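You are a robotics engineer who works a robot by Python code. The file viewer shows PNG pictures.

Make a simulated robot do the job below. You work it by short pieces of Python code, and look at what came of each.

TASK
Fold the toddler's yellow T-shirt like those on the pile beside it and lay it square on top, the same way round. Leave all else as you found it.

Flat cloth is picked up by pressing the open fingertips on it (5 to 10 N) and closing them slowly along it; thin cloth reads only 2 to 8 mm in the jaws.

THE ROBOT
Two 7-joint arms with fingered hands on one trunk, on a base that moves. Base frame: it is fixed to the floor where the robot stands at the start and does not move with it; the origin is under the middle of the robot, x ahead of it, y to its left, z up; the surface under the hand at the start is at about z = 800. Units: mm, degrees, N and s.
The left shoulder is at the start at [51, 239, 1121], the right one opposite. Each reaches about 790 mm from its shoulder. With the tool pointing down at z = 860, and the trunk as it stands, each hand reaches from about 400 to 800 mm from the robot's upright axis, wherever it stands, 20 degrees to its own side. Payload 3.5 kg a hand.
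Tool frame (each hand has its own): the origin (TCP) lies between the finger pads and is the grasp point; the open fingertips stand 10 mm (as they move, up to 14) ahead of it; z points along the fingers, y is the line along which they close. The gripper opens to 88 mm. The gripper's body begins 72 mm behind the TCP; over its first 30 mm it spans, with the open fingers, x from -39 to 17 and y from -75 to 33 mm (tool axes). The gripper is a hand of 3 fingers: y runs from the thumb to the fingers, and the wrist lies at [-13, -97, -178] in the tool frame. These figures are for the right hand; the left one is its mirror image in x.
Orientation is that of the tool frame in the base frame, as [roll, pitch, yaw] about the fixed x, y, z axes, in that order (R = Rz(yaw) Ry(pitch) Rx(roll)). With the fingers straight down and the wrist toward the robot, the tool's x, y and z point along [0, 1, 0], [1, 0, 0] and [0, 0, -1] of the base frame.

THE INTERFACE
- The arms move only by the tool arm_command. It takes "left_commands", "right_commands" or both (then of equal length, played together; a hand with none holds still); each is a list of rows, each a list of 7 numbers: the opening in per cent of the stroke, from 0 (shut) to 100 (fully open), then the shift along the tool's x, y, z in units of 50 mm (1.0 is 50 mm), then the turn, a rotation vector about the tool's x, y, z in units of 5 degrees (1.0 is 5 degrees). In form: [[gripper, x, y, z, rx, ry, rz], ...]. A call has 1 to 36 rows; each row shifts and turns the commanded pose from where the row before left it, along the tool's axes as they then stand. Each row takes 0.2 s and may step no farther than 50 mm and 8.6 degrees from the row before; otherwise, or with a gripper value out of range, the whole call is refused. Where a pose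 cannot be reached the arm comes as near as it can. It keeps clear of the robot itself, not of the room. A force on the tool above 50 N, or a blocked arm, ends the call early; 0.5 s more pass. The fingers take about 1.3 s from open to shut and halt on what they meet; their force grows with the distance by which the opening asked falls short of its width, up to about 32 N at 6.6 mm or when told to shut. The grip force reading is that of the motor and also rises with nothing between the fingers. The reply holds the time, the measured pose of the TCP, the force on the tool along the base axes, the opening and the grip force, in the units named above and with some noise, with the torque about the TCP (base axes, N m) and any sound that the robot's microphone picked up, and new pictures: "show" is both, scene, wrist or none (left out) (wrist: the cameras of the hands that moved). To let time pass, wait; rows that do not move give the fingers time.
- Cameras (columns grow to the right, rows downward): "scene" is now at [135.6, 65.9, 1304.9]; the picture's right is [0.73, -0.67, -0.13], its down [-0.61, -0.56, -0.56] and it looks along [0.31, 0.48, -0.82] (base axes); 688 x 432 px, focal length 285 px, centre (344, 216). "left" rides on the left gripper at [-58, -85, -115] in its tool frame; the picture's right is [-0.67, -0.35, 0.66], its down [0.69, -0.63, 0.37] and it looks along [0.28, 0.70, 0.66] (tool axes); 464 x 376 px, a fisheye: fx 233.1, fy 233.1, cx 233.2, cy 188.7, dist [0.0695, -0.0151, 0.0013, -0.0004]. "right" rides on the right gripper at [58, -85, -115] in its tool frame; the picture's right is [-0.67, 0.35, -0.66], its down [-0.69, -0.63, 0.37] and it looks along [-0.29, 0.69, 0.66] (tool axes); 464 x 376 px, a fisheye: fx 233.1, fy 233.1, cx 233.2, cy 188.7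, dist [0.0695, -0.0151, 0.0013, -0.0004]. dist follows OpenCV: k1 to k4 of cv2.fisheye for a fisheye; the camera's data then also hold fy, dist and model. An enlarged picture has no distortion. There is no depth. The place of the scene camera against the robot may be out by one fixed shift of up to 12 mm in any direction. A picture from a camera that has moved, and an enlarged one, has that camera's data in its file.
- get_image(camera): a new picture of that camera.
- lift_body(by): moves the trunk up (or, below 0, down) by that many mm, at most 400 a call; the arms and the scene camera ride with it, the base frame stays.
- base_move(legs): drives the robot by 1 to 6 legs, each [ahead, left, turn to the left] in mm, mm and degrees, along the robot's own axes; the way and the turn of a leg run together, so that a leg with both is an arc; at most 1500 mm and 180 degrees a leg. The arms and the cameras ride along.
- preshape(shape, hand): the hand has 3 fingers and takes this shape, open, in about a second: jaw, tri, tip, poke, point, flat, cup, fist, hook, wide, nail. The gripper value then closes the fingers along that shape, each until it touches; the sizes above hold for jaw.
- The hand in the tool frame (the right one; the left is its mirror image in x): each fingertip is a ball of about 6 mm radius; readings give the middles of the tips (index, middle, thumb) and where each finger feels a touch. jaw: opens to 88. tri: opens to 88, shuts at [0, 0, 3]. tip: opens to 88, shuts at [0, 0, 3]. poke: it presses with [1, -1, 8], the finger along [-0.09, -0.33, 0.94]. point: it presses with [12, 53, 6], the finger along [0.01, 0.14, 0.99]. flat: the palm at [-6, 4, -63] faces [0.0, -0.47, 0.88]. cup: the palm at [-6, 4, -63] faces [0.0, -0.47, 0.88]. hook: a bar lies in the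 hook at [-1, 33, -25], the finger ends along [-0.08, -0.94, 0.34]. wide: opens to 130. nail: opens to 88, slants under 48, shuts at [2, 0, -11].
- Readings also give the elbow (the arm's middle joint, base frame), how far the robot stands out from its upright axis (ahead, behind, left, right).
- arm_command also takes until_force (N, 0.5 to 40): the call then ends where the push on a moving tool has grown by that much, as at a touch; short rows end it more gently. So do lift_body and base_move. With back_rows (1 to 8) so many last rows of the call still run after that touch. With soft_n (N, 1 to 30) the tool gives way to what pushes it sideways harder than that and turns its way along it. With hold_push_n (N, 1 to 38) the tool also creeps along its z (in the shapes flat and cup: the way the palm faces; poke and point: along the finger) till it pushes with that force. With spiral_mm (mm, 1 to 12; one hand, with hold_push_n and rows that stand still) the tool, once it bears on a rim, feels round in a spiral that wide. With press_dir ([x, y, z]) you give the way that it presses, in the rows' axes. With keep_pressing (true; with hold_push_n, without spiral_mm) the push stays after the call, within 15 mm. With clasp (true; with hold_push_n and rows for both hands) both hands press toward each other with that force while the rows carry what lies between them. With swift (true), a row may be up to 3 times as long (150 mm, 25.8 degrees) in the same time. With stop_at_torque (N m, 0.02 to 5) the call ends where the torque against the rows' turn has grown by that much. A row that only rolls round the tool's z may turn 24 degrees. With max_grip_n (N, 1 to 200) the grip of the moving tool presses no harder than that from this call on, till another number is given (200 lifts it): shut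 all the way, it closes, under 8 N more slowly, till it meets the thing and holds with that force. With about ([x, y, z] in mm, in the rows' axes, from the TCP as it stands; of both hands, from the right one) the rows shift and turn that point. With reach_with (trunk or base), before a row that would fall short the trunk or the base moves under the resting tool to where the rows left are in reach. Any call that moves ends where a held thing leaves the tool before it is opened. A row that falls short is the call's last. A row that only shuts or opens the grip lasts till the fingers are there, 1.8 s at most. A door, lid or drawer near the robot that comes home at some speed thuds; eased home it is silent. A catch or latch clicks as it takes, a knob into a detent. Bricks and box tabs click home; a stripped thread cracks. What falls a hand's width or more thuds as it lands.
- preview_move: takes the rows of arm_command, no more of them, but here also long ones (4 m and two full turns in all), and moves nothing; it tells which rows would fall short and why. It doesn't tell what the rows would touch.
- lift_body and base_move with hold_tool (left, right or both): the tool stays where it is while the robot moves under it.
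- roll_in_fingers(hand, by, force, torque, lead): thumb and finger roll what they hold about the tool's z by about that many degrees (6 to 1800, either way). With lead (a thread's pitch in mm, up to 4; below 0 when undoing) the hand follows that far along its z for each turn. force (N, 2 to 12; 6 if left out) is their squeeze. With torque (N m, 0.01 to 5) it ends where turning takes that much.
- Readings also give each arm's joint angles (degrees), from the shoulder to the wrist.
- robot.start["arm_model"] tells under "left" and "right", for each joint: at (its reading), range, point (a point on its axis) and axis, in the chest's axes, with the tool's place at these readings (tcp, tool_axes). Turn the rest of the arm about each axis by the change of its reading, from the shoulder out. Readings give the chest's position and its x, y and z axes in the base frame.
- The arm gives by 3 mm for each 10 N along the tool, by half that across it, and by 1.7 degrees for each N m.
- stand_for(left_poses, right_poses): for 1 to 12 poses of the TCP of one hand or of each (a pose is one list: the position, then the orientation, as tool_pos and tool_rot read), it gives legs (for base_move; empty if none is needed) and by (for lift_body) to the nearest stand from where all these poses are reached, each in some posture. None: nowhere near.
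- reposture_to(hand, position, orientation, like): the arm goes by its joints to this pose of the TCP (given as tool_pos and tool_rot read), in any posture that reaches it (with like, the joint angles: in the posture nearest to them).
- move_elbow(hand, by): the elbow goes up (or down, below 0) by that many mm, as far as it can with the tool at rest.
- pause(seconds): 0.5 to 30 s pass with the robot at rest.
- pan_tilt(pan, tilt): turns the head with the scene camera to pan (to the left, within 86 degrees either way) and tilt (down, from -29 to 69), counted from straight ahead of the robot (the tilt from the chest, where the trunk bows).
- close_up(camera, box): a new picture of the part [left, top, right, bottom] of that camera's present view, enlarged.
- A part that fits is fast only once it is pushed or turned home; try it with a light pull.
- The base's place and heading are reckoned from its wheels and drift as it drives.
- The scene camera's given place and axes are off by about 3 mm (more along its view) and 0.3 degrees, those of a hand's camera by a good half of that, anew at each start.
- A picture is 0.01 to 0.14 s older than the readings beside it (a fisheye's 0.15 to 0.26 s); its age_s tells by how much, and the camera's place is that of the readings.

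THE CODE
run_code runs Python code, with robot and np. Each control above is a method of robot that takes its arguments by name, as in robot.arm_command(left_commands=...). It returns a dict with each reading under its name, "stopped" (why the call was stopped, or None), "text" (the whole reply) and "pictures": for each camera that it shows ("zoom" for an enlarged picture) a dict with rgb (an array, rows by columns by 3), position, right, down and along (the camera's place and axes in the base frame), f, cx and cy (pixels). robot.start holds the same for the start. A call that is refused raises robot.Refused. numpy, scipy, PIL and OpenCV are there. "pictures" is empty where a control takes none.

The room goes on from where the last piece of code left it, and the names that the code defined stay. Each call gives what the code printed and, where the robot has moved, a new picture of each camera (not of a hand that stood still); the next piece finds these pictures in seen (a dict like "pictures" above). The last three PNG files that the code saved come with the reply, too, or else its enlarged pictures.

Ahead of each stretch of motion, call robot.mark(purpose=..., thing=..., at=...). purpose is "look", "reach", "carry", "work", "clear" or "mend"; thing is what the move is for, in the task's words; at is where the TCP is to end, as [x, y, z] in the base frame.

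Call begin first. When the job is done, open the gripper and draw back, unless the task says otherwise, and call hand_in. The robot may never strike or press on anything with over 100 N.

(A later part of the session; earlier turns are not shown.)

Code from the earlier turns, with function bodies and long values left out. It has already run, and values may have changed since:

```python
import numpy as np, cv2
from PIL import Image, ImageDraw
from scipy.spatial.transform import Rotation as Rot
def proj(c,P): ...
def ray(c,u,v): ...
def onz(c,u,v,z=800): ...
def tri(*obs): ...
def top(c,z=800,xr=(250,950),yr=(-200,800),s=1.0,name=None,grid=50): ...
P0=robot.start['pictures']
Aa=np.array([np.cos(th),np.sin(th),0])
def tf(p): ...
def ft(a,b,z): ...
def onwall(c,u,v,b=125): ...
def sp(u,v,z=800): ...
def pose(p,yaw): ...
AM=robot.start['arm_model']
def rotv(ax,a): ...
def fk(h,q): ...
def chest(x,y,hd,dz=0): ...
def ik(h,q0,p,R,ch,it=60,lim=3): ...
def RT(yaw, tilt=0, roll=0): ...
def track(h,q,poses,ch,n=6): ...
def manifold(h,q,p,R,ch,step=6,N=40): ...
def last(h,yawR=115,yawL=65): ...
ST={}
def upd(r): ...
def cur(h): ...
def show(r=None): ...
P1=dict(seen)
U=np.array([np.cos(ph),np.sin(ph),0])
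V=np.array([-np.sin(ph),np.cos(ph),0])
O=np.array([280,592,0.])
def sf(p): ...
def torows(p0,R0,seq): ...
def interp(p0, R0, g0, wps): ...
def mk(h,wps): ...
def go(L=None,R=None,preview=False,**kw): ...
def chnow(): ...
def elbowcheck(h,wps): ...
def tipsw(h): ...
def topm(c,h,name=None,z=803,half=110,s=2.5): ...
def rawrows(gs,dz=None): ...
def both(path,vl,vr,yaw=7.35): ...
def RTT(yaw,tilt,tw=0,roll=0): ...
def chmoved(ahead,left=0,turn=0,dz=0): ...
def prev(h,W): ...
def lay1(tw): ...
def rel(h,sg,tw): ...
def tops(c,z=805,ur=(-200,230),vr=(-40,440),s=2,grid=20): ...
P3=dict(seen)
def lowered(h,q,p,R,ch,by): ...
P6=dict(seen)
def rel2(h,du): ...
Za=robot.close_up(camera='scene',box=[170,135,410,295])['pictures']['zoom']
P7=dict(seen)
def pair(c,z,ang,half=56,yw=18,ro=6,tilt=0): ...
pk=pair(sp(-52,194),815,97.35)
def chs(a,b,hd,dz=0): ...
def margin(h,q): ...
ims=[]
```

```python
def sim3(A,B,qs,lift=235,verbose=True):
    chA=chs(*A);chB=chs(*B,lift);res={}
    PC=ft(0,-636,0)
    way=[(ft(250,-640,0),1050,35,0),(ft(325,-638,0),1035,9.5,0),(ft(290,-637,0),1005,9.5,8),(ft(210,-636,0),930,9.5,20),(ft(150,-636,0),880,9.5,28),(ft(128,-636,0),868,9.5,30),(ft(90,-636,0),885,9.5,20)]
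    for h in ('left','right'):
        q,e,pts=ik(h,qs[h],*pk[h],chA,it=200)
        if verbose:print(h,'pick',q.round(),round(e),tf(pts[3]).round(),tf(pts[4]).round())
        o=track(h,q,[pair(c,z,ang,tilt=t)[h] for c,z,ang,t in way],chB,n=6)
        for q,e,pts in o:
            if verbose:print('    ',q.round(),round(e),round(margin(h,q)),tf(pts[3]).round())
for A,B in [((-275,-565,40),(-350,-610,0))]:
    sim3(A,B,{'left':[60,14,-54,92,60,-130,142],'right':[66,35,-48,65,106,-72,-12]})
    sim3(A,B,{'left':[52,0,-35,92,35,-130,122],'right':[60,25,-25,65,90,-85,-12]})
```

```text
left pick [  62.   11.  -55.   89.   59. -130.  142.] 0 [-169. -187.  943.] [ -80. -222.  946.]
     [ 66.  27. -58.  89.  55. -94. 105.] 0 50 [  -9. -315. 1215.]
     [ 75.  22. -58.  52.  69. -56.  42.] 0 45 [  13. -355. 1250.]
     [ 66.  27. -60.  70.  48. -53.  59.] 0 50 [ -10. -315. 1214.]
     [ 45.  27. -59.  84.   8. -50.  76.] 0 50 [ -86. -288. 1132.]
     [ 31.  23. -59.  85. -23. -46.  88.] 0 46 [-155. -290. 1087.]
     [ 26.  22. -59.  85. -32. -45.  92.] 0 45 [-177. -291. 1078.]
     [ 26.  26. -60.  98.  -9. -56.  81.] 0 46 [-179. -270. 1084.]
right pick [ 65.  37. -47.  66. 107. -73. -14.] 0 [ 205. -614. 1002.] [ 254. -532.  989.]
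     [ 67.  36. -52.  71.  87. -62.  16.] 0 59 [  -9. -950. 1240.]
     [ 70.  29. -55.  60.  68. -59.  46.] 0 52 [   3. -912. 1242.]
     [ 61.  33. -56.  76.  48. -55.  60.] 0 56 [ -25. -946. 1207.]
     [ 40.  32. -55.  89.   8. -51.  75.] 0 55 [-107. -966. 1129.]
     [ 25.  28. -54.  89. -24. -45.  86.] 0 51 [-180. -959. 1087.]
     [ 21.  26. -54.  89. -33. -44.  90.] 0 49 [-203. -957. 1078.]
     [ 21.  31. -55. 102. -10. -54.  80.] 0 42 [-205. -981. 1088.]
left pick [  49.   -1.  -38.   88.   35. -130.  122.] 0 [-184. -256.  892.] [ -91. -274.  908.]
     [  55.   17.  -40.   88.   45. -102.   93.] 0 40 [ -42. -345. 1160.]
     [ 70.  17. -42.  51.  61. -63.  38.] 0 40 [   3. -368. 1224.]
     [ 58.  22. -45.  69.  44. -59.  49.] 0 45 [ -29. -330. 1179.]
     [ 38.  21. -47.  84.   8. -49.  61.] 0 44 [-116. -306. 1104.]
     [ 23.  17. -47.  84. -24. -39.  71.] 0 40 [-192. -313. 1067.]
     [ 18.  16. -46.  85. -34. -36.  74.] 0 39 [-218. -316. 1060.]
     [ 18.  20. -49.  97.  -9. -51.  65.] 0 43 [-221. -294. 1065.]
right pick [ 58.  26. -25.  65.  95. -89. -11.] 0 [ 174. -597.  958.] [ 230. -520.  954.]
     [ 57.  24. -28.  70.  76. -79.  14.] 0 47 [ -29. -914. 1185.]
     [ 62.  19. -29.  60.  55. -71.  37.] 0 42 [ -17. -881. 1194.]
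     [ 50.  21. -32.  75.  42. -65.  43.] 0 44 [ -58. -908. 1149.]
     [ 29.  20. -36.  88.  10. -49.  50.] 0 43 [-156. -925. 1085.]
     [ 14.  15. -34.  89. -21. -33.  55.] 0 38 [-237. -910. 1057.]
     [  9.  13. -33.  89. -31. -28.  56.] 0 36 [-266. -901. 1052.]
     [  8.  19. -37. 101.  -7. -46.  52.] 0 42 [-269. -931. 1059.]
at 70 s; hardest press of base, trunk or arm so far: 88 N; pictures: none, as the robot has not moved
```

```python
chA=chs(-275,-565,40)
def relpose(p,R,chfrom,chto):
    M=chto[1]@chfrom[1].T;return M@(p-chfrom[0])+chto[0],M@R
pR,RR=relpose(pk['right'][0]+[0,0,150]-45*V,pk['right'][1],chA,chnow())
print(tf(pR),Rot.from_matrix(RR).as_euler('xyz',degrees=True))
p1=ft(285,-470,975)
q1=track('right',ST['right_joint angles'],[(p1,RT(25))],chnow())[0][0];print(q1.round())
for q0 in ([62,30,-36,65,100,-81,-12],):
    q2,e,pts=ik('right',q0,pR,RR,chnow());print(q2.round(),e,tf(pts[3]).round())
for s in np.linspace(0,1,11):
    q=q1+s*(q2-q1);t,Rc,pts,_=fk('right',q);cp,cR=chnow()
    print(round(s,1),tf(cR@t+cp).round(),tf(cR@(t+Rc@[58,-85,-115])+cp).round(),tf(cR@pts[5]+cp).round(),tf(cR@pts[3]+cp).round())
o=track('left',ST['left_joint angles'],[(ft(150,-225,895),RT(38))],chnow());q=o[0][0];print(q.round(),tf(o[0][2][3]).round())
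for s in np.linspace(0,1,6)[1:]:
    q,e,pts=ik('left',q,ft(150,-225,895),RT(38),chs(-257-18*s,-534-31*s,9.2+30.8*s))
print(q.round(),e,tf(pts[3]).round())
o=track('left',q,[(pk['left'][0]+[0,0,30],pk['left'][1]),pk['left']],chA)
for q,e,pts in o:print(q.round(),e,tf(pts[3]).round(),tf(pts[4]).round())
```

```text
[ 326.64783784 -576.29671948  967.03467287] [179.95564711  -5.99722001 174.65836983]
[ 128.   41. -114.  102. -121.   60. -103.]
[ 68.  46. -33.  84. 116. -95.   8.] 0.008891142337939374 [ 132. -863. 1046.]
0.0 [ 285. -470.  975.] [ 189. -434. 1090.] [ 194. -505. 1153.] [ 126. -748. 1290.]
0.1 [ 222. -396.  979.] [ 185. -406. 1129.] [ 197. -497. 1154.] [ 138. -755. 1265.]
0.2 [ 189. -332. 1034.] [ 209. -400. 1172.] [ 203. -494. 1156.] [ 148. -763. 1240.]
0.3 [ 205. -299. 1113.] [ 253. -419. 1198.] [ 212. -496. 1161.] [ 155. -772. 1215.]
0.4 [ 266. -306. 1179.] [ 301. -455. 1196.] [ 225. -504. 1165.] [ 159. -783. 1189.]
0.5 [ 348. -349. 1202.] [ 334. -498. 1166.] [ 241. -518. 1168.] [ 161. -794. 1164.]
0.6 [ 417. -411. 1172.] [ 342. -537. 1123.] [ 259. -538. 1169.] [ 161. -806. 1139.]
0.7 [ 449. -473. 1107.] [ 327. -566. 1086.] [ 278. -564. 1168.] [ 157. -820. 1114.]
0.8 [ 435. -521. 1035.] [ 300. -588. 1068.] [ 297. -597. 1163.] [ 151. -834. 1090.]
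0.9 [ 387. -552.  984.] [ 275. -612. 1071.] [ 314. -635. 1154.] [ 143. -848. 1067.]
1.0 [ 327. -576.  967.] [ 259. -645. 1087.] [ 329. -678. 1142.] [ 132. -863. 1046.]
[  33.   44.  -19.  133.   79. -141.  116.] [-115.  -79.  928.]
[  62.   17.  -40.   97.   61. -114.   84.] 0.04098494842250203 [-184. -156.  956.]
[  54.    1.  -39.   91.   46. -138.  130.] 0.004197604182001458 [-172. -240.  908.] [ -82. -262.  930.]
[  53.    3.  -43.   88.   44. -131.  130.] 0.048783801309054964 [-180. -232.  905.] [ -88. -255.  918.]
at 70 s; hardest press of base, trunk or arm so far: 88 N; pictures: none, as the robot has not moved
```

```python
G={'left':76,'right':76}
L=[(ft(155,-212,895),RT(36),76,7)];R=[(ft(280,-475,975),RT(25),76,7)]
elbowcheck('left',L)
robot.mark(purpose='reach',thing='yellow T-shirt, both edges at the cross fold',at=pk['left'][0].round().tolist())
r=go(L,R)
try:
    r=upd(robot.reposture_to(hand='right',position=[float(x) for x in pR],orientation=[float(x) for x in Rot.from_matrix(RR).as_euler('xyz',degrees=True)],like=[68,44,-32,82,114,-95,6]));show();print(r['text'][-400:])
except robot.Refused as e: print('refused',e)
```

```text
left max elbow b -68.0 forearm b -70.0 min z 929.0 968.0 err 0.0 end q [  32.   46.  -16.  131.   77. -135.  107.] [-123.  -74.  929.]
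t 71.5 stopped None base [131.2, 18.3, 20.4] chest [152.4, 26.1, 1124.8]
left [474.2, 413.6, 892.8] [180.0, 0.3, 126.3] F [-0.3, -0.1, -0.1] w 69.5 g 0.1 elbow(tf) [-123.  -76.  929.] q [32.0, 45.2, -16.4, 131.7, 76.6, -135.6, 108.3]
right [642.5, 180.3, 974.9] [-180.0, 0.2, 114.8] F [-0.3, 0.1, -0.9] w 66.2 g 0.1 elbow(tf) [ 120. -753. 1294.] q [128.8, 41.8, -113.8, 105.3, -122.6, 60.9, -101.3]
t 75.7 stopped None base [131.2, 18.3, 20.4] chest [152.5, 26.2, 1122.3]
left [474.4, 413.8, 893.1] [-179.7, 0.3, 126.0] F [0.5, -0.1, 0.6] w 69.5 g 0.0 elbow(tf) [-123.  -73.  928.] q [32.1, 45.3, -16.1, 131.8, 77.2, -136.0, 108.4]
right [712.3, 89.9, 965.8] [-179.9, -6.1, 174.7] F [0.9, 0.6, -0.2] w 66.7 g 0.1 elbow(tf) [ 128. -867. 1051.] q [68.3, 47.1, -33.2, 84.3, 117.0, -95.2, 8.5]
5.2, 8.5]
right_elbow: [573.8, -233.2, 1051.2]
trunk travel left (down, up): [-202.0, 253.0]
robot x, y, heading: [131.2, 18.3, 20.4]
stands out: [617.0, 253.0, 506.0, 468.0]
chest position: [152.5, 26.2, 1122.3]
chest axes: [[0.9226, 0.3449, -0.1729], [-0.3502, 0.9367, -0.0003], [0.1619, 0.0608, 0.9849]]
head pan, tilt: [10.0, 46.0]
hardest press of base, trunk or arm so far: 88 N
stops so far: 1
at 76 s; hardest press of base, trunk or arm so far: 88 N; pictures: scene, right, left
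```

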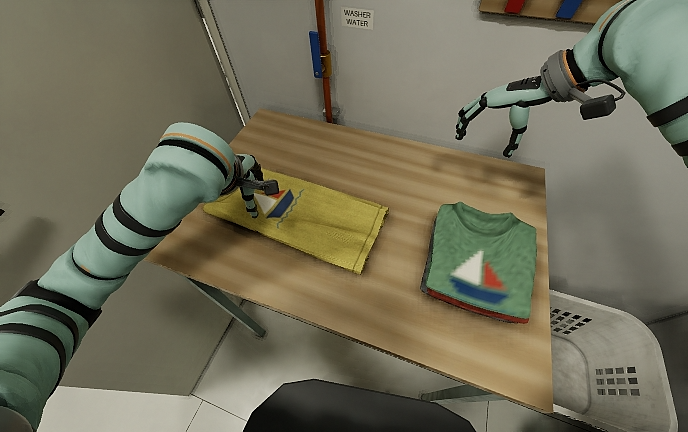

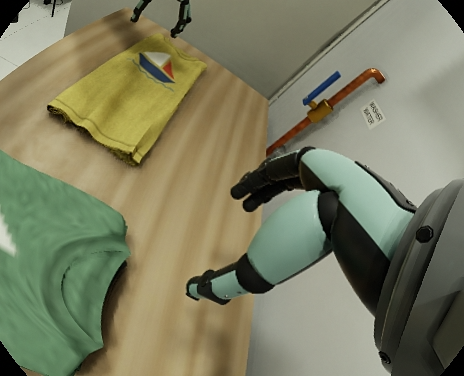

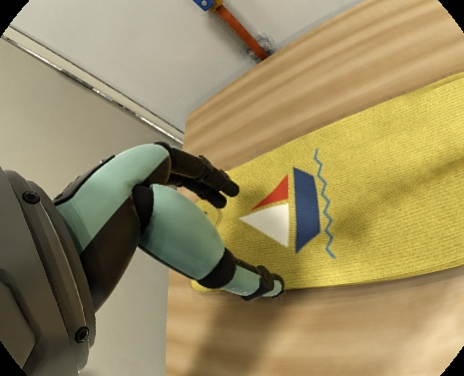

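```python
P8=dict(seen)
zh=robot.close_up(camera='right',box=[35,70,185,190])['pictures']['zoom']
Zp8=robot.close_up(camera='scene',box=[390,190,590,330])['pictures']['zoom']
Zr8=robot.close_up(camera='right',box=[0,140,200,376])['pictures']['zoom']
upd(robot.pan_tilt(pan=-15,tilt=44))
r=upd(robot.base_move(legs=[[-29,-21,31]],hold_tool='left'));show();print(tf([*ST['robot x, y, heading'][:2],0]))
```

```text
t 82.0 stopped None base [117.3, -14.1, 50.7] chest [135.8, 3.6, 1123.5]
left [482.8, 406.8, 894.2] [-179.8, 0.2, 125.4] F [0.3, -0.3, 1.5] w 69.5 g 0.1 elbow(tf) [-181. -158.  958.] q [62.3, 17.2, -38.4, 94.9, 60.3, -111.2, 79.3]
right [589.6, 338.6, 966.9] [-180.0, -6.2, -155.4] F [-0.3, 0.2, -0.5] w 66.7 g 0.0 elbow(tf) [ 229. -656. 1047.] q [68.2, 47.2, -33.2, 84.5, 117.0, -95.2, 8.5]
[-277.32684405 -562.95499071    0.        ]
at 82 s; hardest press of base, trunk or arm so far: 88 N; pictures: scene, right, left, 122_zoom.png, 123_zoom.png, 124_zoom.png
```

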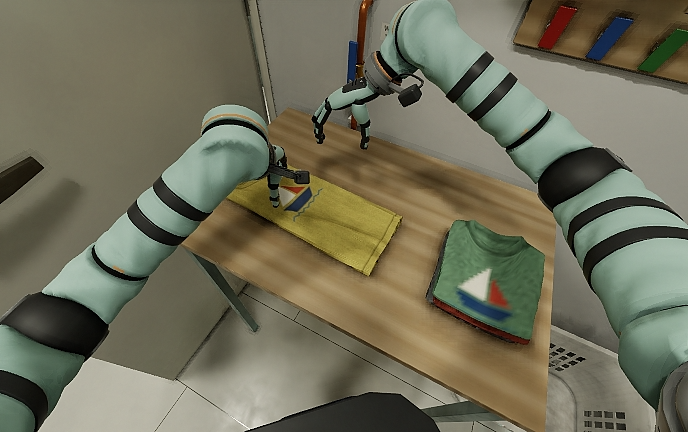

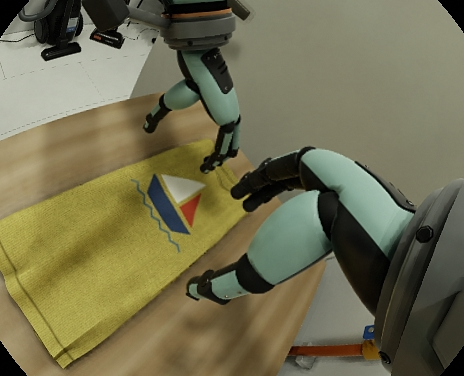

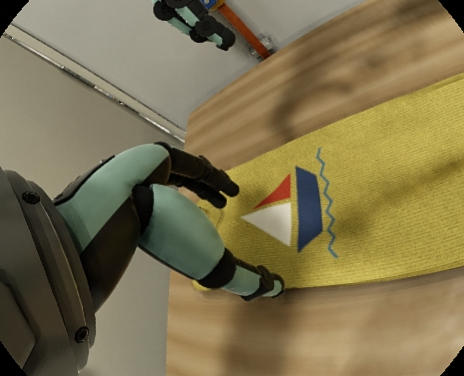

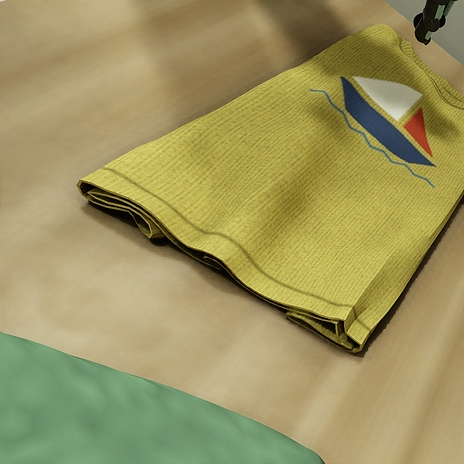

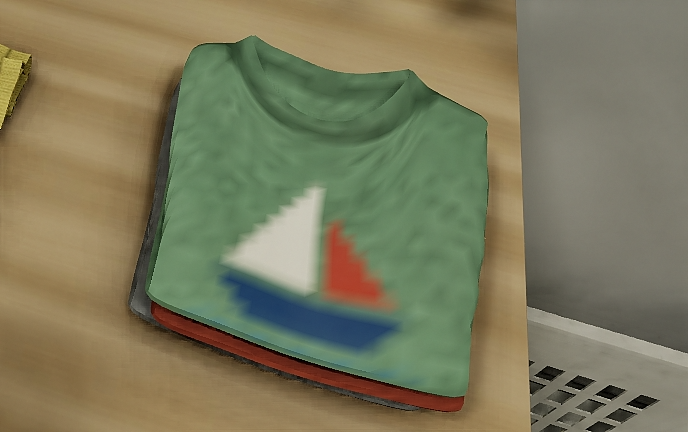

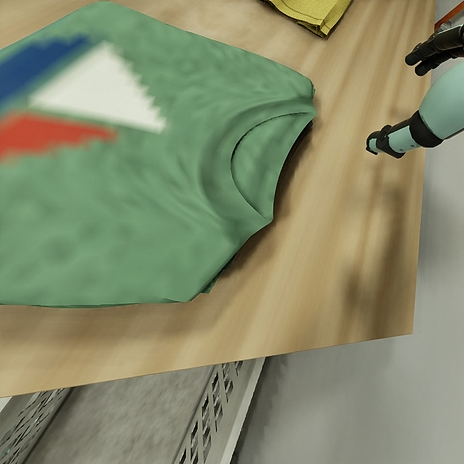

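```python
P9=dict(seen)
for n,o in dict(mast=[(Zp8,319,187),(Zr8,165,130)],collarL=[(Zp8,252,36),(Zr8,315,112)],collarR=[(Zp8,412,69),(Zr8,272,220)],shoulderR=[(Zp8,487,121),(Zr8,191,301)],shoulderL=[(Zp8,194,45),(Zr8,312,83)],sailL=[(Zp8,224,262),(Zr8,106,42)],redtip=[(Zp8,333,220),(Zr8,117,135)],neck=[(Zp8,325,121),(Zr8,231,170)]).items():
    p,e=tri(*o);print(n,tf(p).round(),np.round(e,1))
for uv in [(150,292),(468,397),(305,352)]: print(tf(onz(Zp8,*uv,846)).round())
Zs=robot.close_up(camera='scene',box=[210,150,420,290])['pictures']['zoom']
Image.fromarray(tops(Zs,z=811,ur=(-180,80))).save('a.png');Image.fromarray(tops(P9['right'],z=811,ur=(-180,80))).save('b.png');Image.fromarray(tops(P9['left'],z=811,ur=(-180,80))).save('c.png')
```

```text
mast [ 193. -628.  856.] [2.3 2.3]
collarL [ 289. -582.  857.] [1.4 1.4]
collarR [ 291. -674.  858.] [2.5 2.5]
shoulderR [ 265. -715.  858.] [2.5 2.5]
shoulderL [ 273. -549.  853.] [0.7 0.7]
sailL [ 128. -582.  862.] [3. 3.]
redtip [ 174. -637.  856.] [2.1 2.1]
neck [ 248. -639.  840.] [4.5 4.5]
[ 105. -553.  846.]
[ 101. -711.  846.]
[  98. -634.  846.]
at 82 s; hardest press of base, trunk or arm so far: 88 N; pictures: a.png, b.png, c.png
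```

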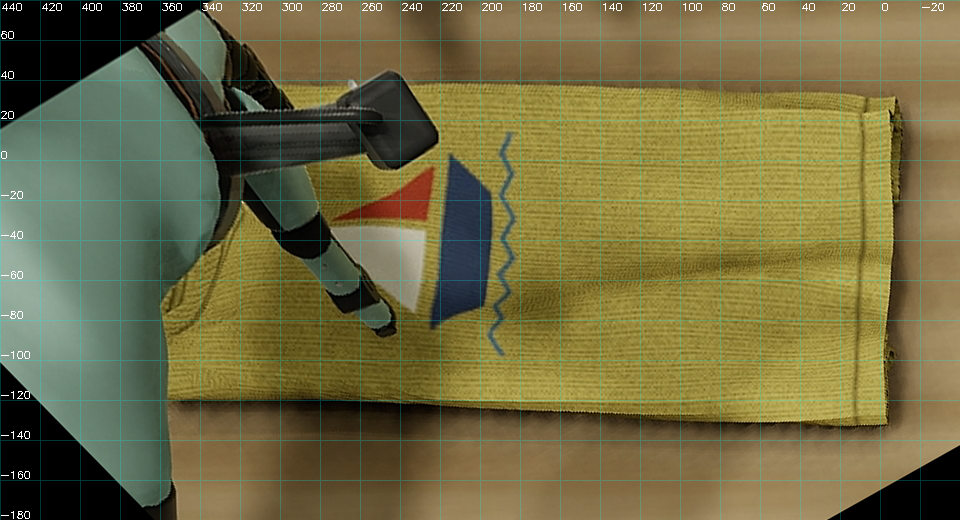

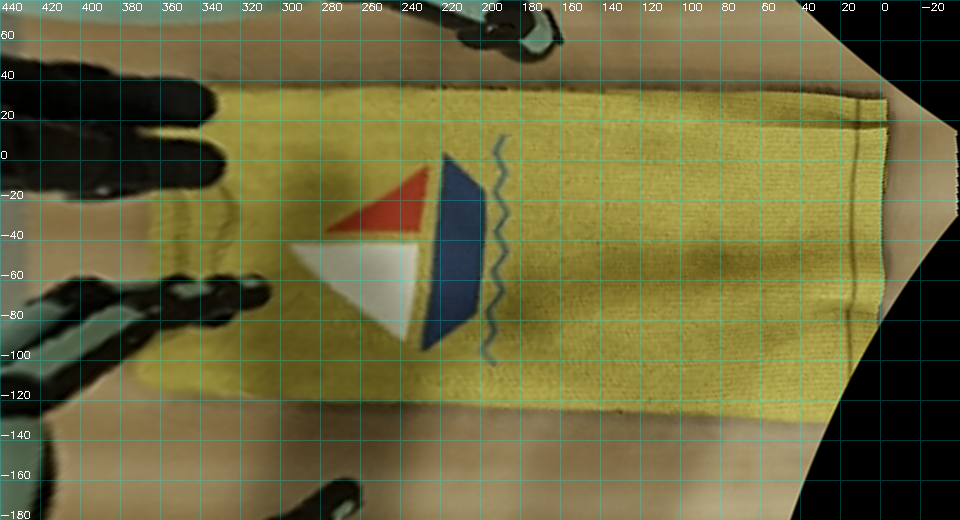

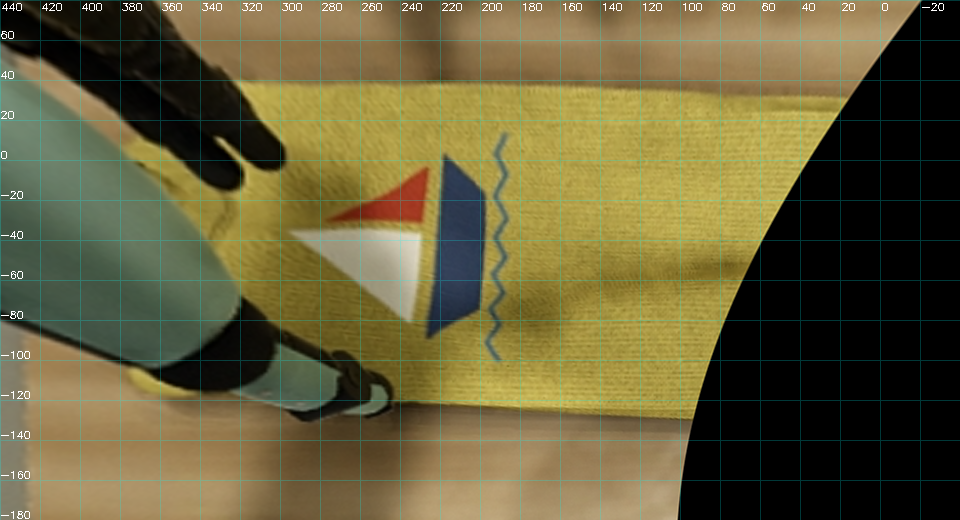

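```python
C=sp(-43,186);ANG=95.75
def pairw(lst,**k):
    L=[];R=[]
    for c,z,ang,t,g,n,*hh in lst:
        kk=dict(k)
        if hh: kk['half']=hh[0]
        p=pair(c,z,ang,tilt=t,**kk);L.append((*p['left'],g,n));R.append((*p['right'],g,n))
    return L,R
for yw,ro in [(15,6),(12,8),(18,6),(18,9)]:
    L,R=pairw([(C,865,ANG,1,76,8,66),(C,840,ANG,1,76,3,57)],yw=yw,ro=ro)
    print(yw,ro);go(L,R,preview=True)
L,R=pairw([(C,865,ANG,1,76,8,66),(C,840,ANG,1,76,3,57),(C,815,ANG,1,76,3,57)],yw=15,ro=6)
for h,W in (('left',L),('right',R)):
    for q,e,pts in track(h,ST[h+'_joint angles'],[(w[0],w[1]) for w in W],chnow()): print(h,q.round(),round(e,1),tf(pts[3]).round(),tf(pts[4]).round())
```

```text
15 6
every row is in reach
left fingertips at the last pose, as now bent (base frame): [[486.0, 407.0, 836.0], [472.0, 409.0, 834.0], [468.0, 330.0, 835.0]]
right fingertips at the last pose, as now bent (base frame): [[570.0, 414.0, 839.0], [583.0, 419.0, 837.0], [602.0, 342.0, 837.0]]
12 8
every row is in reach
left fingertips at the last pose, as now bent (base frame): [[484.0, 408.0, 836.0], [470.0, 409.0, 834.0], [470.0, 330.0, 835.0]]
right fingertips at the last pose, as now bent (base frame): [[571.0, 415.0, 839.0], [584.0, 419.0, 837.0], [600.0, 341.0, 837.0]]
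18 6
every row is in reach
left fingertips at the last pose, as now bent (base frame): [[488.0, 406.0, 836.0], [474.0, 409.0, 834.0], [466.0, 330.0, 835.0]]
right fingertips at the last pose, as now bent (base frame): [[567.0, 413.0, 839.0], [580.0, 418.0, 837.0], [604.0, 343.0, 837.0]]
18 9
every row is in reach
left fingertips at the last pose, as now bent (base frame): [[488.0, 406.0, 836.0], [475.0, 409.0, 834.0], [466.0, 330.0, 835.0]]
right fingertips at the last pose, as now bent (base frame): [[567.0, 413.0, 839.0], [580.0, 418.0, 837.0], [604.0, 342.0, 837.0]]
left [  53.   -3.  -35.   92.   45. -145.  132.] 0.0 [-165. -257.  908.] [ -76. -278.  935.]
left [  54.   -0.  -40.   88.   44. -138.  132.] 0.1 [-166. -247.  911.] [ -74. -270.  929.]
left [  53.    1.  -43.   86.   42. -132.  132.] 0.0 [-171. -240.  909.] [ -79. -265.  919.]
right [ 63.  36. -34.  70. 102. -84.  -4.] 0.0 [ 203. -623.  998.] [ 256. -543. 1000.]
right [ 61.  34. -35.  71.  99. -81.  -6.] 0.0 [ 197. -625.  984.] [ 248. -544.  982.]
right [ 59.  33. -35.  68.  98. -78.  -9.] 0.0 [ 190. -623.  973.] [ 243. -544.  966.]
at 82 s; hardest press of base, trunk or arm so far: 88 N; pictures: scene
```

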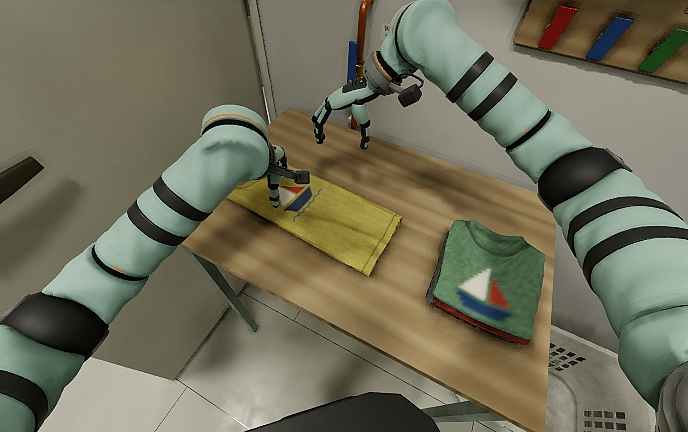

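```python
KW=dict(yw=15,ro=7)
L,R=pairw([(C,868,ANG,1,76,8,68),(C,838,ANG,1,76,3,57)],**KW)
sl=interp(*cur('left'),0,L);sr=interp(*cur('right'),0,R)
d=[np.linalg.norm(a[0]+a[1]@[-62,-94,-124]-b[0]-b[1]@[62,-94,-124]) for a,b in zip(sl,sr)];print(np.round(d))
assert min(d)>58
r=go(L,R,show='wrist')
print([sf(t).round() for t in tipsw('left')],[sf(t).round() for t in tipsw('right')])
Image.fromarray(np.hstack([topm(r['pictures'][h],h,z=811) for h in ('left','right')])).save('a.png')
```

```text
[163. 150. 138. 127. 117. 108. 101.  95.  88.  80.  73.]
t 85.2 stopped None base [117.3, -14.1, 50.7] chest [136.1, 3.9, 1122.5]
left [474.5, 368.0, 836.4] [179.0, 6.8, 170.7] F [0.2, 0.7, 0.1] w 69.5 g 0.0 elbow(tf) [-164. -203.  936.] q [60.2, 7.8, -49.8, 90.1, 57.6, -137.8, 144.6]
right [586.3, 380.2, 837.3] [179.2, -6.8, -159.2] F [0.0, -0.4, -0.7] w 66.7 g 0.1 elbow(tf) [ 195. -622.  985.] q [60.8, 34.7, -35.0, 70.8, 100.6, -81.0, -5.2]
[array([-86., 223., 834.]), array([-99., 228., 832.]), array([-114.,  149.,  833.])] [array([ -4., 223., 836.]), array([ 10., 226., 834.]), array([ 20., 147., 834.])]
at 85 s; hardest press of base, trunk or arm so far: 88 N; pictures: scene, right, left, a.png
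```

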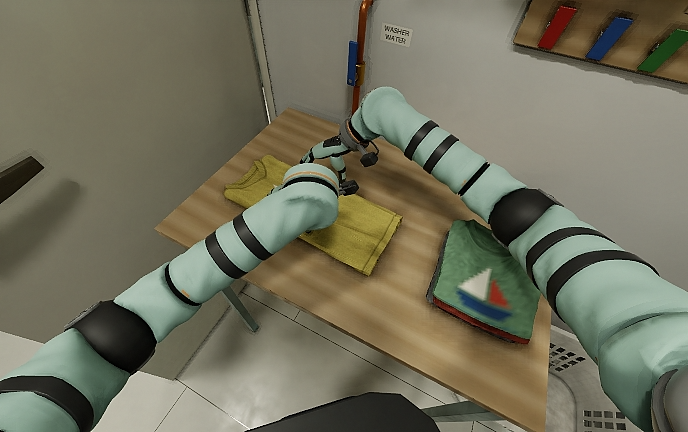

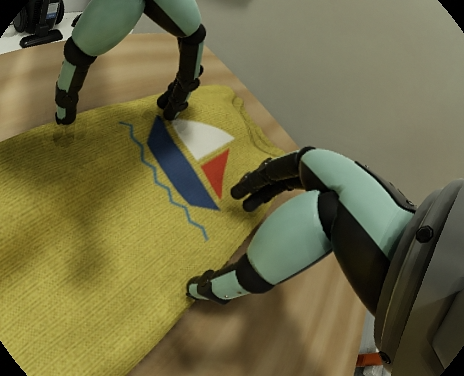

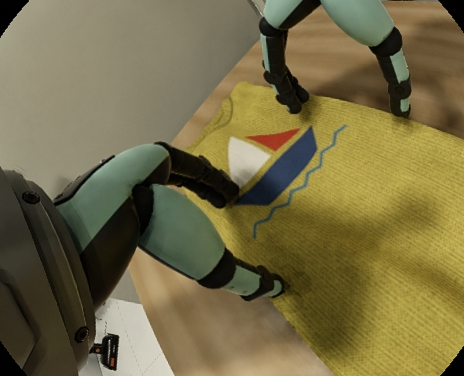

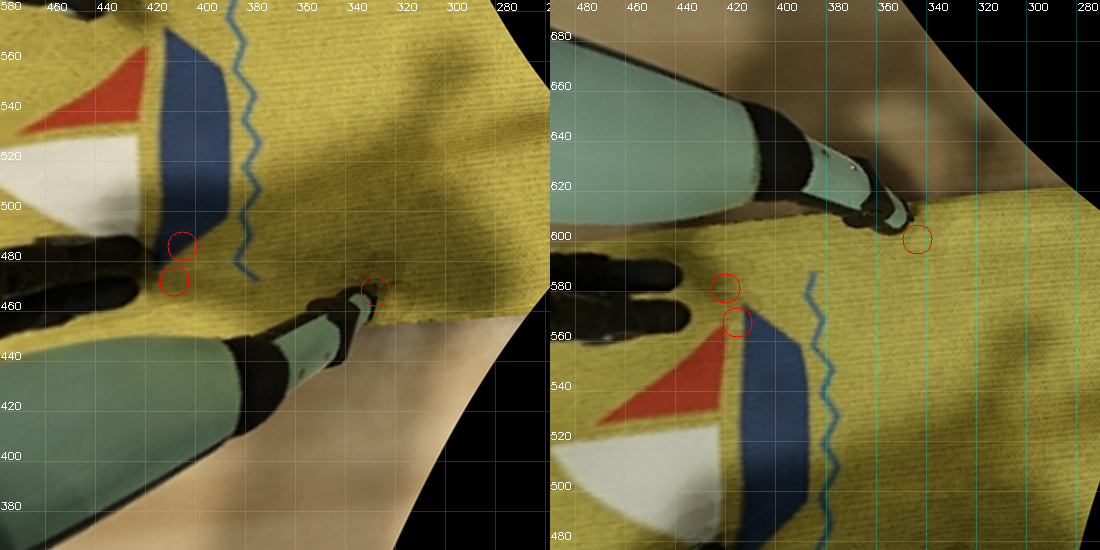

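```python
L=[(cur('left')[0]+[0,0,-16],cur('left')[1],76,3),(cur('left')[0]+[0,0,-16],cur('left')[1],76,5)]
R=[(cur('right')[0]+[0,0,-17]+2*U,cur('right')[1],76,3),(cur('right')[0]+[0,0,-17]+2*U,cur('right')[1],76,5)]
r=go(L,R,hold_push_n=8);print(ST['left_moment'],ST['right_moment'])
rows=rawrows(list(np.linspace(71,0,14))+[0,0,0])
r=upd(robot.arm_command(left_commands=rows,right_commands=rows,hold_push_n=8));show()
G={'left':0,'right':0}
print(ST['left_fingertips'],ST['right_fingertips'])
robot.close_up(camera='left',box=[170,60,400,300]);robot.close_up(camera='right',box=[64,60,294,300]);
```

```text
t 87.2 stopped None base [117.3, -14.1, 50.7] chest [135.0, 2.2, 1122.4]
left [475.0, 368.1, 813.1] [179.0, 6.8, 170.7] F [0.4, 0.2, 8.5] w 48.1 g 0.8 elbow(tf) [-168. -202.  934.] q [59.9, 8.4, -52.8, 87.3, 54.0, -131.1, 142.7]
right [587.7, 381.0, 812.5] [178.9, -6.4, -159.1] F [-0.1, -0.1, 9.1] w 65.3 g 0.0 elbow(tf) [ 184. -621.  975.] q [59.3, 32.7, -34.9, 67.4, 98.7, -78.2, -9.7]
[0.01, 0.04, -0.01] [0.08, -0.06, 0.01]
t 100.3 stopped None base [117.4, -14.1, 50.7] chest [135.0, 2.5, 1122.5]
left [476.2, 366.4, 812.8] [178.8, 7.0, 170.5] F [1.1, -0.4, 9.8] w 2.5 g 32.2 elbow(tf) [-169. -204.  934.] q [59.7, 8.2, -52.7, 87.2, 53.3, -130.8, 142.3]
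right [587.0, 381.9, 811.7] [178.8, -6.5, -159.0] F [-0.3, 2.4, 9.7] w 7.9 g 32.0 elbow(tf) [ 184. -621.  975.] q [59.2, 32.6, -34.9, 67.3, 98.7, -78.1, -9.8]
[[-5.6, 6.9, 2.8], [11.7, 6.9, 2.3], [-1.1, -5.8, 0.8]] [[4.6, 8.0, 2.0], [-7.4, 7.4, 2.5], [3.2, -5.9, 0.5]]
at 102 s; hardest press of base, trunk or arm so far: 88 N; pictures: scene, right, left, 138_zoom.png, 139_zoom.png
```

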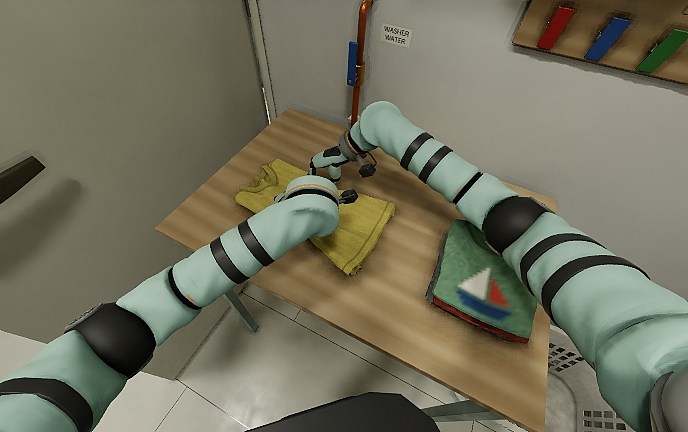

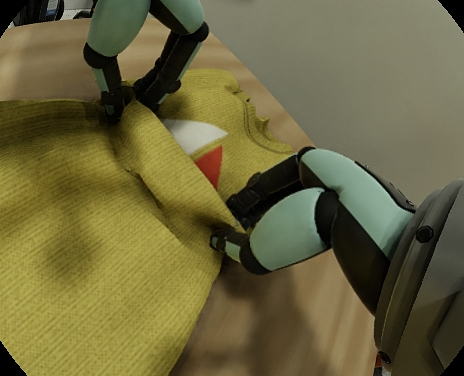

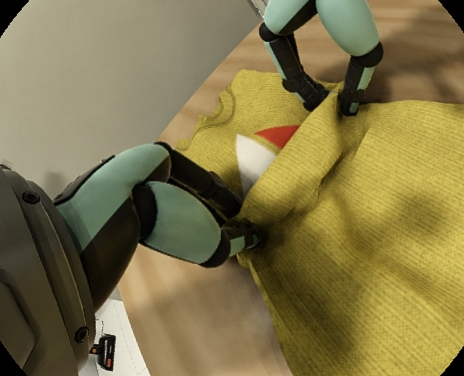

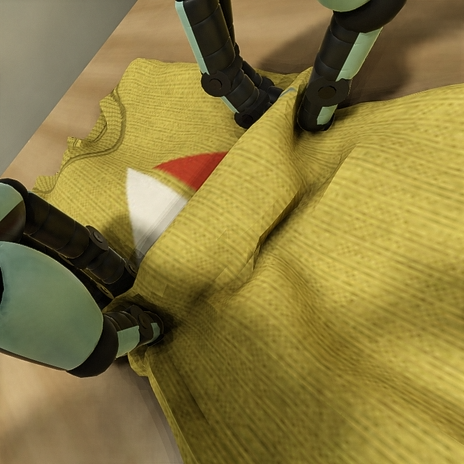

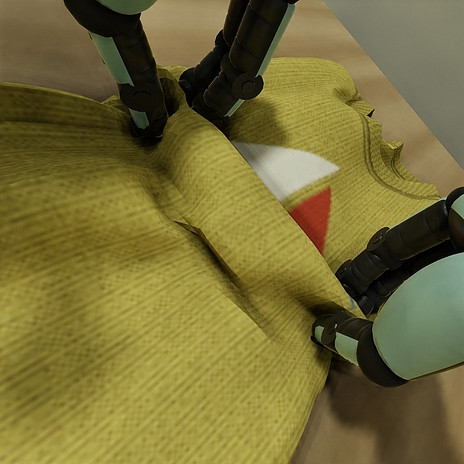

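```python
P10=dict(seen)
Zs=robot.close_up(camera='scene',box=[210,150,420,290])['pictures']['zoom']
Image.fromarray(Zs['rgb']).save('a.png')
Image.fromarray(tops(Zs,z=812,ur=(-180,80))).save('b.png');Image.fromarray(np.vstack([tops(P10[h],z=812,ur=(-160,60)) for h in ('left','right')])).save('c.png')
print([sf(t).round() for t in tipsw('left')],[sf(t).round() for t in tipsw('right')])
```

```text
[array([-93., 191., 811.]), array([-109.,  196.,  809.]), array([-101.,  180.,  812.])] [array([  5., 194., 810.]), array([ 17., 196., 809.]), array([ 10., 181., 811.])]
at 102 s; hardest press of base, trunk or arm so far: 88 N; pictures: a.png, b.png, c.png
```

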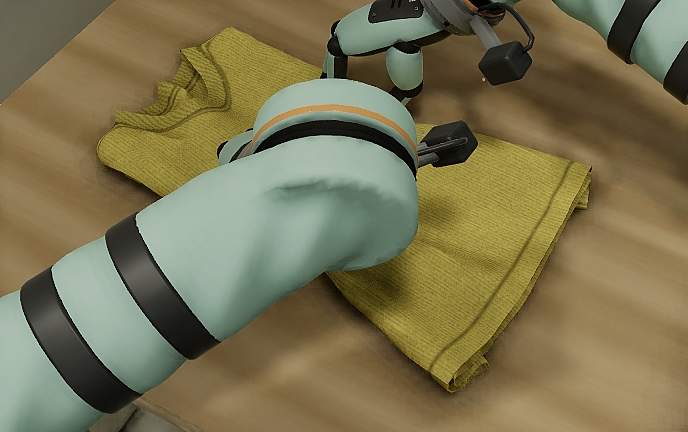

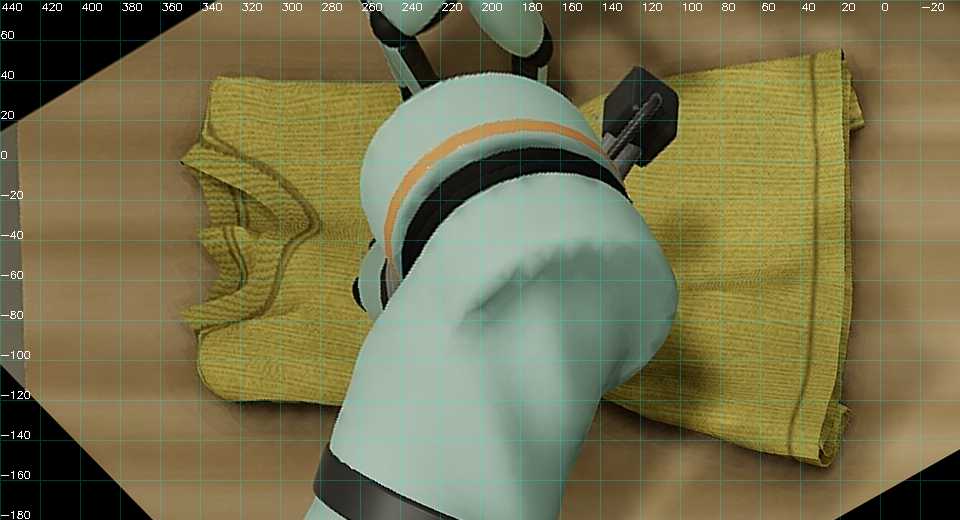

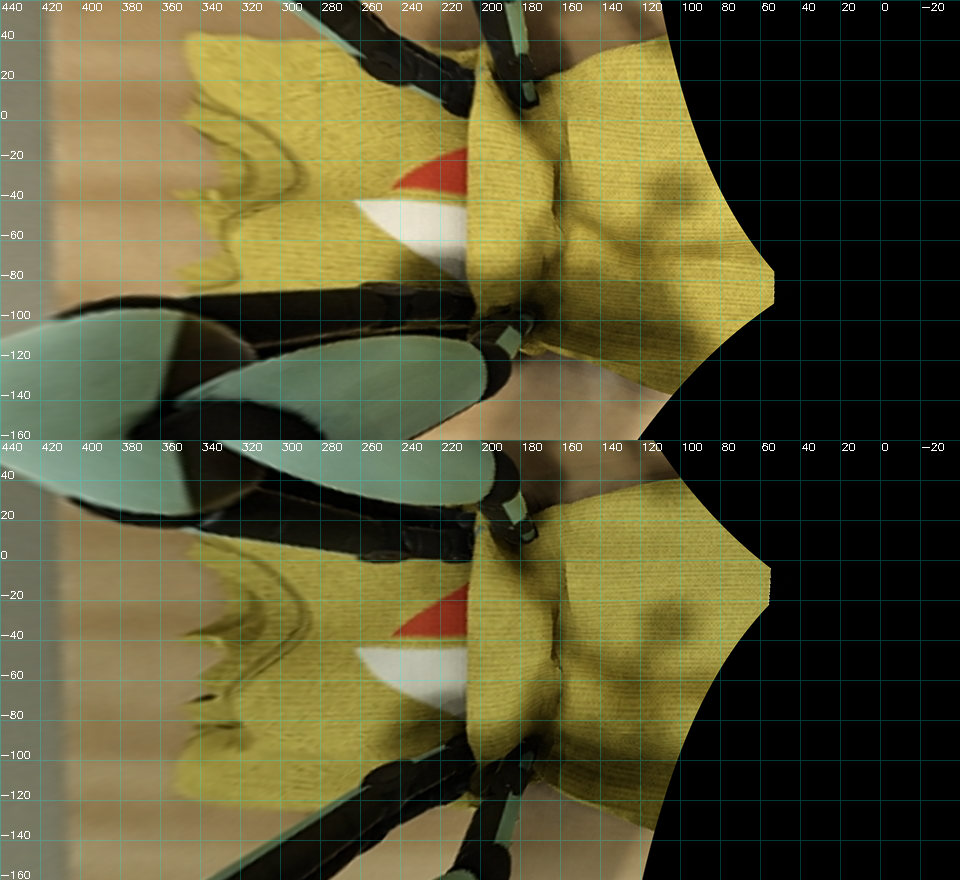

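```python
robot.mark(purpose='carry',thing='yellow T-shirt, folded in half, onto the pile',at=ft(128,-580,872).round().tolist())
L=[(cur('left')[0]+[0,0,12],cur('left')[1],0,2),(cur('left')[0]+[0,0,45],cur('left')[1],0,3)]
R=[(cur('right')[0]+[0,0,13],cur('right')[1],0,2),(cur('right')[0]+[0,0,46],cur('right')[1],0,3)]
r=go(L,R)
print(ST['left_fingertips'],ST['right_fingertips'])
```

```text
t 103.4 stopped None base [117.3, -14.1, 50.7] chest [135.9, 3.8, 1123.2]
left [477.0, 367.9, 854.0] [179.0, 6.8, 170.6] F [0.4, 0.4, 0.1] w 1.5 g 31.7 elbow(tf) [-161. -212.  935.] q [60.0, 5.4, -45.7, 90.6, 57.8, -142.3, 143.6]
right [588.6, 379.1, 853.1] [179.2, -6.8, -159.1] F [-0.4, -0.5, 0.2] w 1.9 g 32.1 elbow(tf) [ 196. -627.  990.] q [61.8, 35.7, -34.8, 71.9, 101.8, -82.3, -3.5]
[[-5.6, 6.9, 2.8], [12.0, 6.7, 2.5], [-1.2, -6.8, 2.1]] [[4.5, 8.0, 2.6], [-12.5, 5.5, 2.4], [1.6, -7.4, 1.9]]
at 104 s; hardest press of base, trunk or arm so far: 88 N; pictures: scene, right, left
```

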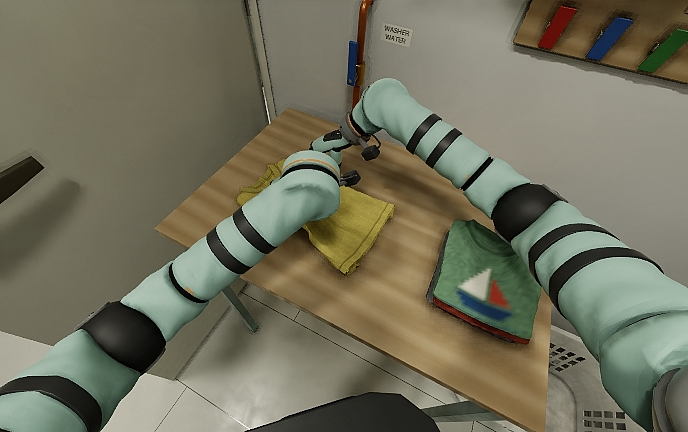

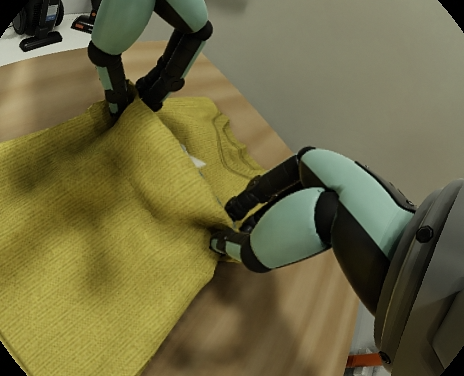

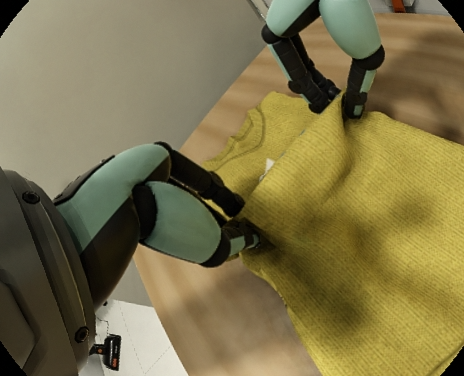

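```python
P11=dict(seen)
a=robot.close_up(camera='left',box=[285,60,395,150])['pictures']['zoom'];b=robot.close_up(camera='right',box=[75,60,185,150])['pictures']['zoom']
c=robot.close_up(camera='left',box=[195,180,305,290])['pictures']['zoom'];d=robot.close_up(camera='right',box=[175,180,285,290])['pictures']['zoom']
Zs=robot.close_up(camera='scene',box=[210,150,420,290])['pictures']['zoom']
Image.fromarray(np.hstack([a['rgb'],b['rgb']])).save('a.png');Image.fromarray(np.hstack([c['rgb'],d['rgb']])).save('b.png');Image.fromarray(Zs['rgb']).save('c.png')
```

```text
at 104 s; hardest press of base, trunk or arm so far: 88 N; pictures: a.png, b.png, c.png
```

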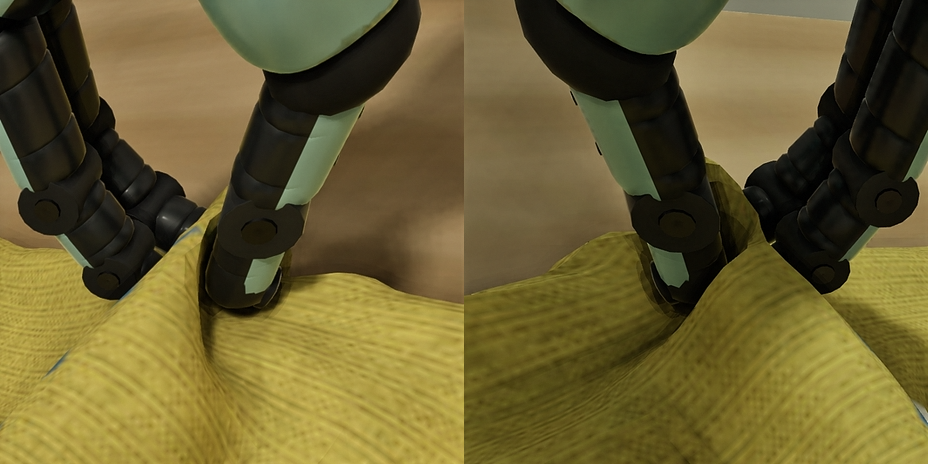

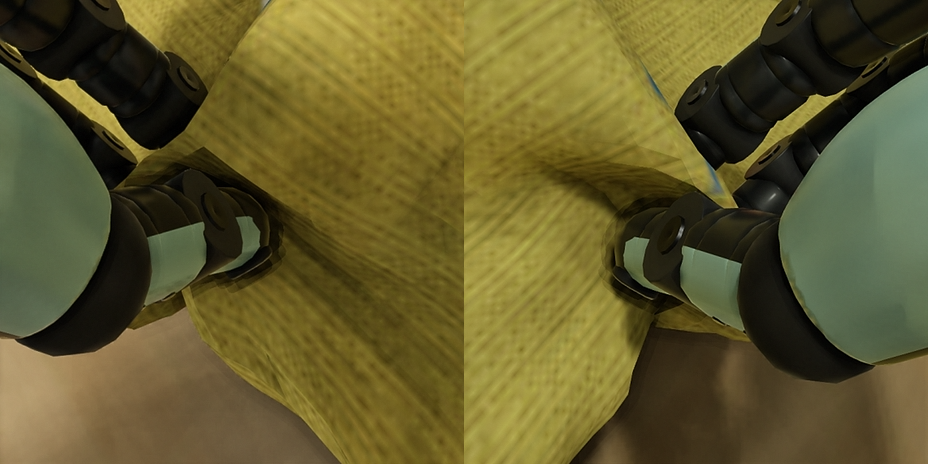

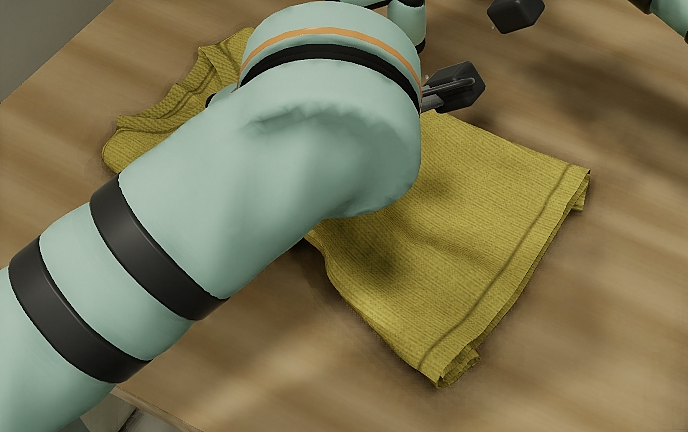

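```python
r=upd(robot.lift_body(by=195));show();print(r['text'][-300:])
Za=robot.close_up(camera='scene',box=[230,130,470,300])['pictures']['zoom']
```

```text
t 106.7 stopped None base [117.3, -14.1, 50.7] chest [105.7, -33.0, 1322.3]
left [475.8, 368.4, 1046.7] [179.2, 6.7, 170.6] F [0.1, 1.0, -0.4] w 1.4 g 31.9 elbow(tf) [-181. -224. 1182.] q [59.9, 6.7, -53.1, 77.2, 56.1, -123.0, 136.0]
right [588.2, 380.1, 1046.8] [179.1, -6.3, -159.0] F [-0.3, -1.2, -1.2] w 1.9 g 32.6 elbow(tf) [ 142. -596. 1213.] q [60.3, 22.7, -28.5, 47.4, 98.1, -84.4, -17.7]
 y, heading: [117.3, -14.1, 50.7]
stands out: [647.0, 264.0, 303.0, 365.0]
chest position: [105.7, -33.0, 1322.3]
chest axes: [[0.6359, 0.7717, -0.0134], [-0.7717, 0.636, 0.0007], [0.0091, 0.0099, 0.9999]]
head pan, tilt: [-15.0, 44.0]
hardest press of base, trunk or arm so far: 88 N
stops so far: 1
at 108 s; hardest press of base, trunk or arm so far: 88 N; pictures: scene, right, left, 150_zoom.png
```

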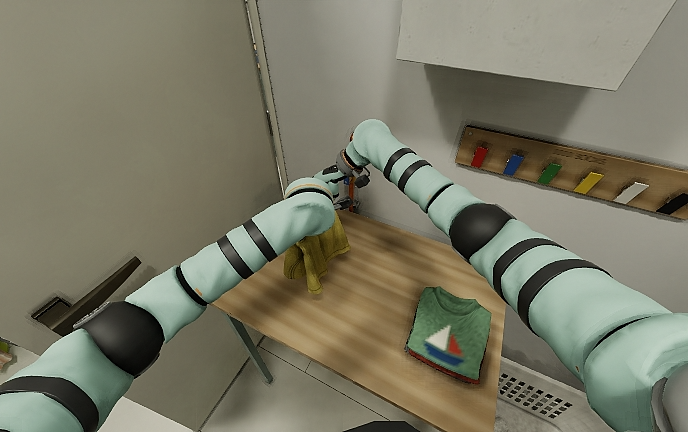

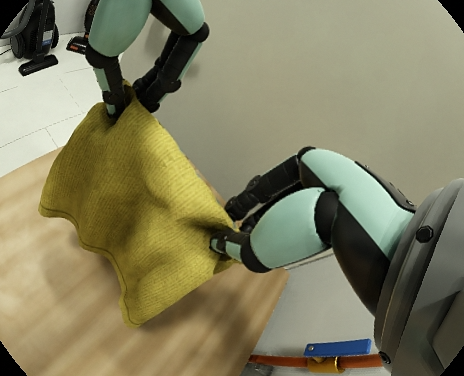

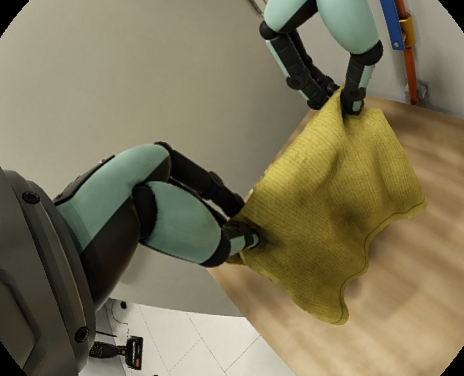

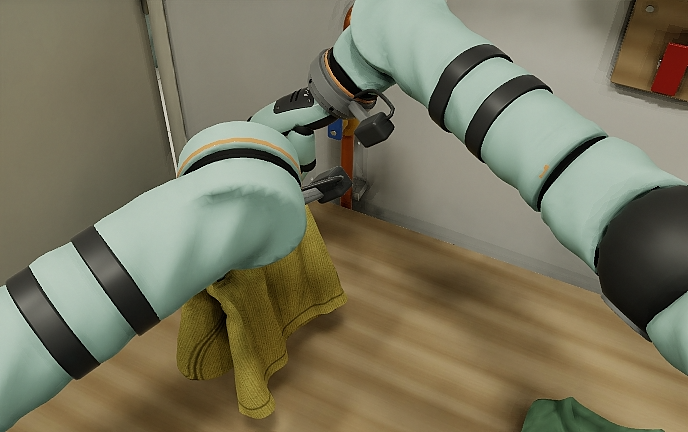

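```python
P12=dict(seen)
Zb=robot.close_up(camera='scene',box=[262,205,382,305])['pictures']['zoom']
Zl=robot.close_up(camera='left',box=[215,75,445,335])['pictures']['zoom']
Zr=robot.close_up(camera='right',box=[25,75,255,335])['pictures']['zoom']
for n,o in dict(hemL=[(P12['left'],344,323),(P12['right'],41,213),(Za,257,417)],hemR=[(P12['left'],426,205),(P12['right'],131,326),(Za,346,302)]).items():
    p,e=tri(*o);print(n,sf(p).round(),np.round(e,1))
def ona(c,u,v,a):
    D=ray(c,u,v);p=np.array(c['position']);t=(a-(p-O)@Aa)/(D@Aa);return tf(p+t*D).round()
S=P12['scene']
for a in (250,300,350,450,540): print(a,ona(S,396,59,a),ona(S,616,91,a))
print('shadow',ona(S,424,66,540),ona(S,425,92,540),ona(S,575,128,540),'board',ona(S,466,125,525),ona(S,455,162,525))
```

```text
hemL [-124.  128.  876.] [3.  2.6 5.5]
hemR [ 44. 124. 879.] [1.  2.4 3.3]
250 [ 250. -411. 1401.] [ 250. -680. 1398.]
300 [ 300. -398. 1386.] [ 300. -697. 1384.]
350 [ 350. -385. 1372.] [ 350. -714. 1369.]
450 [ 450. -358. 1343.] [ 450. -748. 1340.]
540 [ 540. -335. 1317.] [ 540. -779. 1313.]
shadow [ 540. -403. 1310.] [ 540. -417. 1253.] [ 540. -751. 1229.] board [ 525. -533. 1197.] [ 525. -536. 1090.]
at 109 s; hardest press of base, trunk or arm so far: 88 N; pictures: 152_zoom.png, 153_zoom.png, 154_zoom.png
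```

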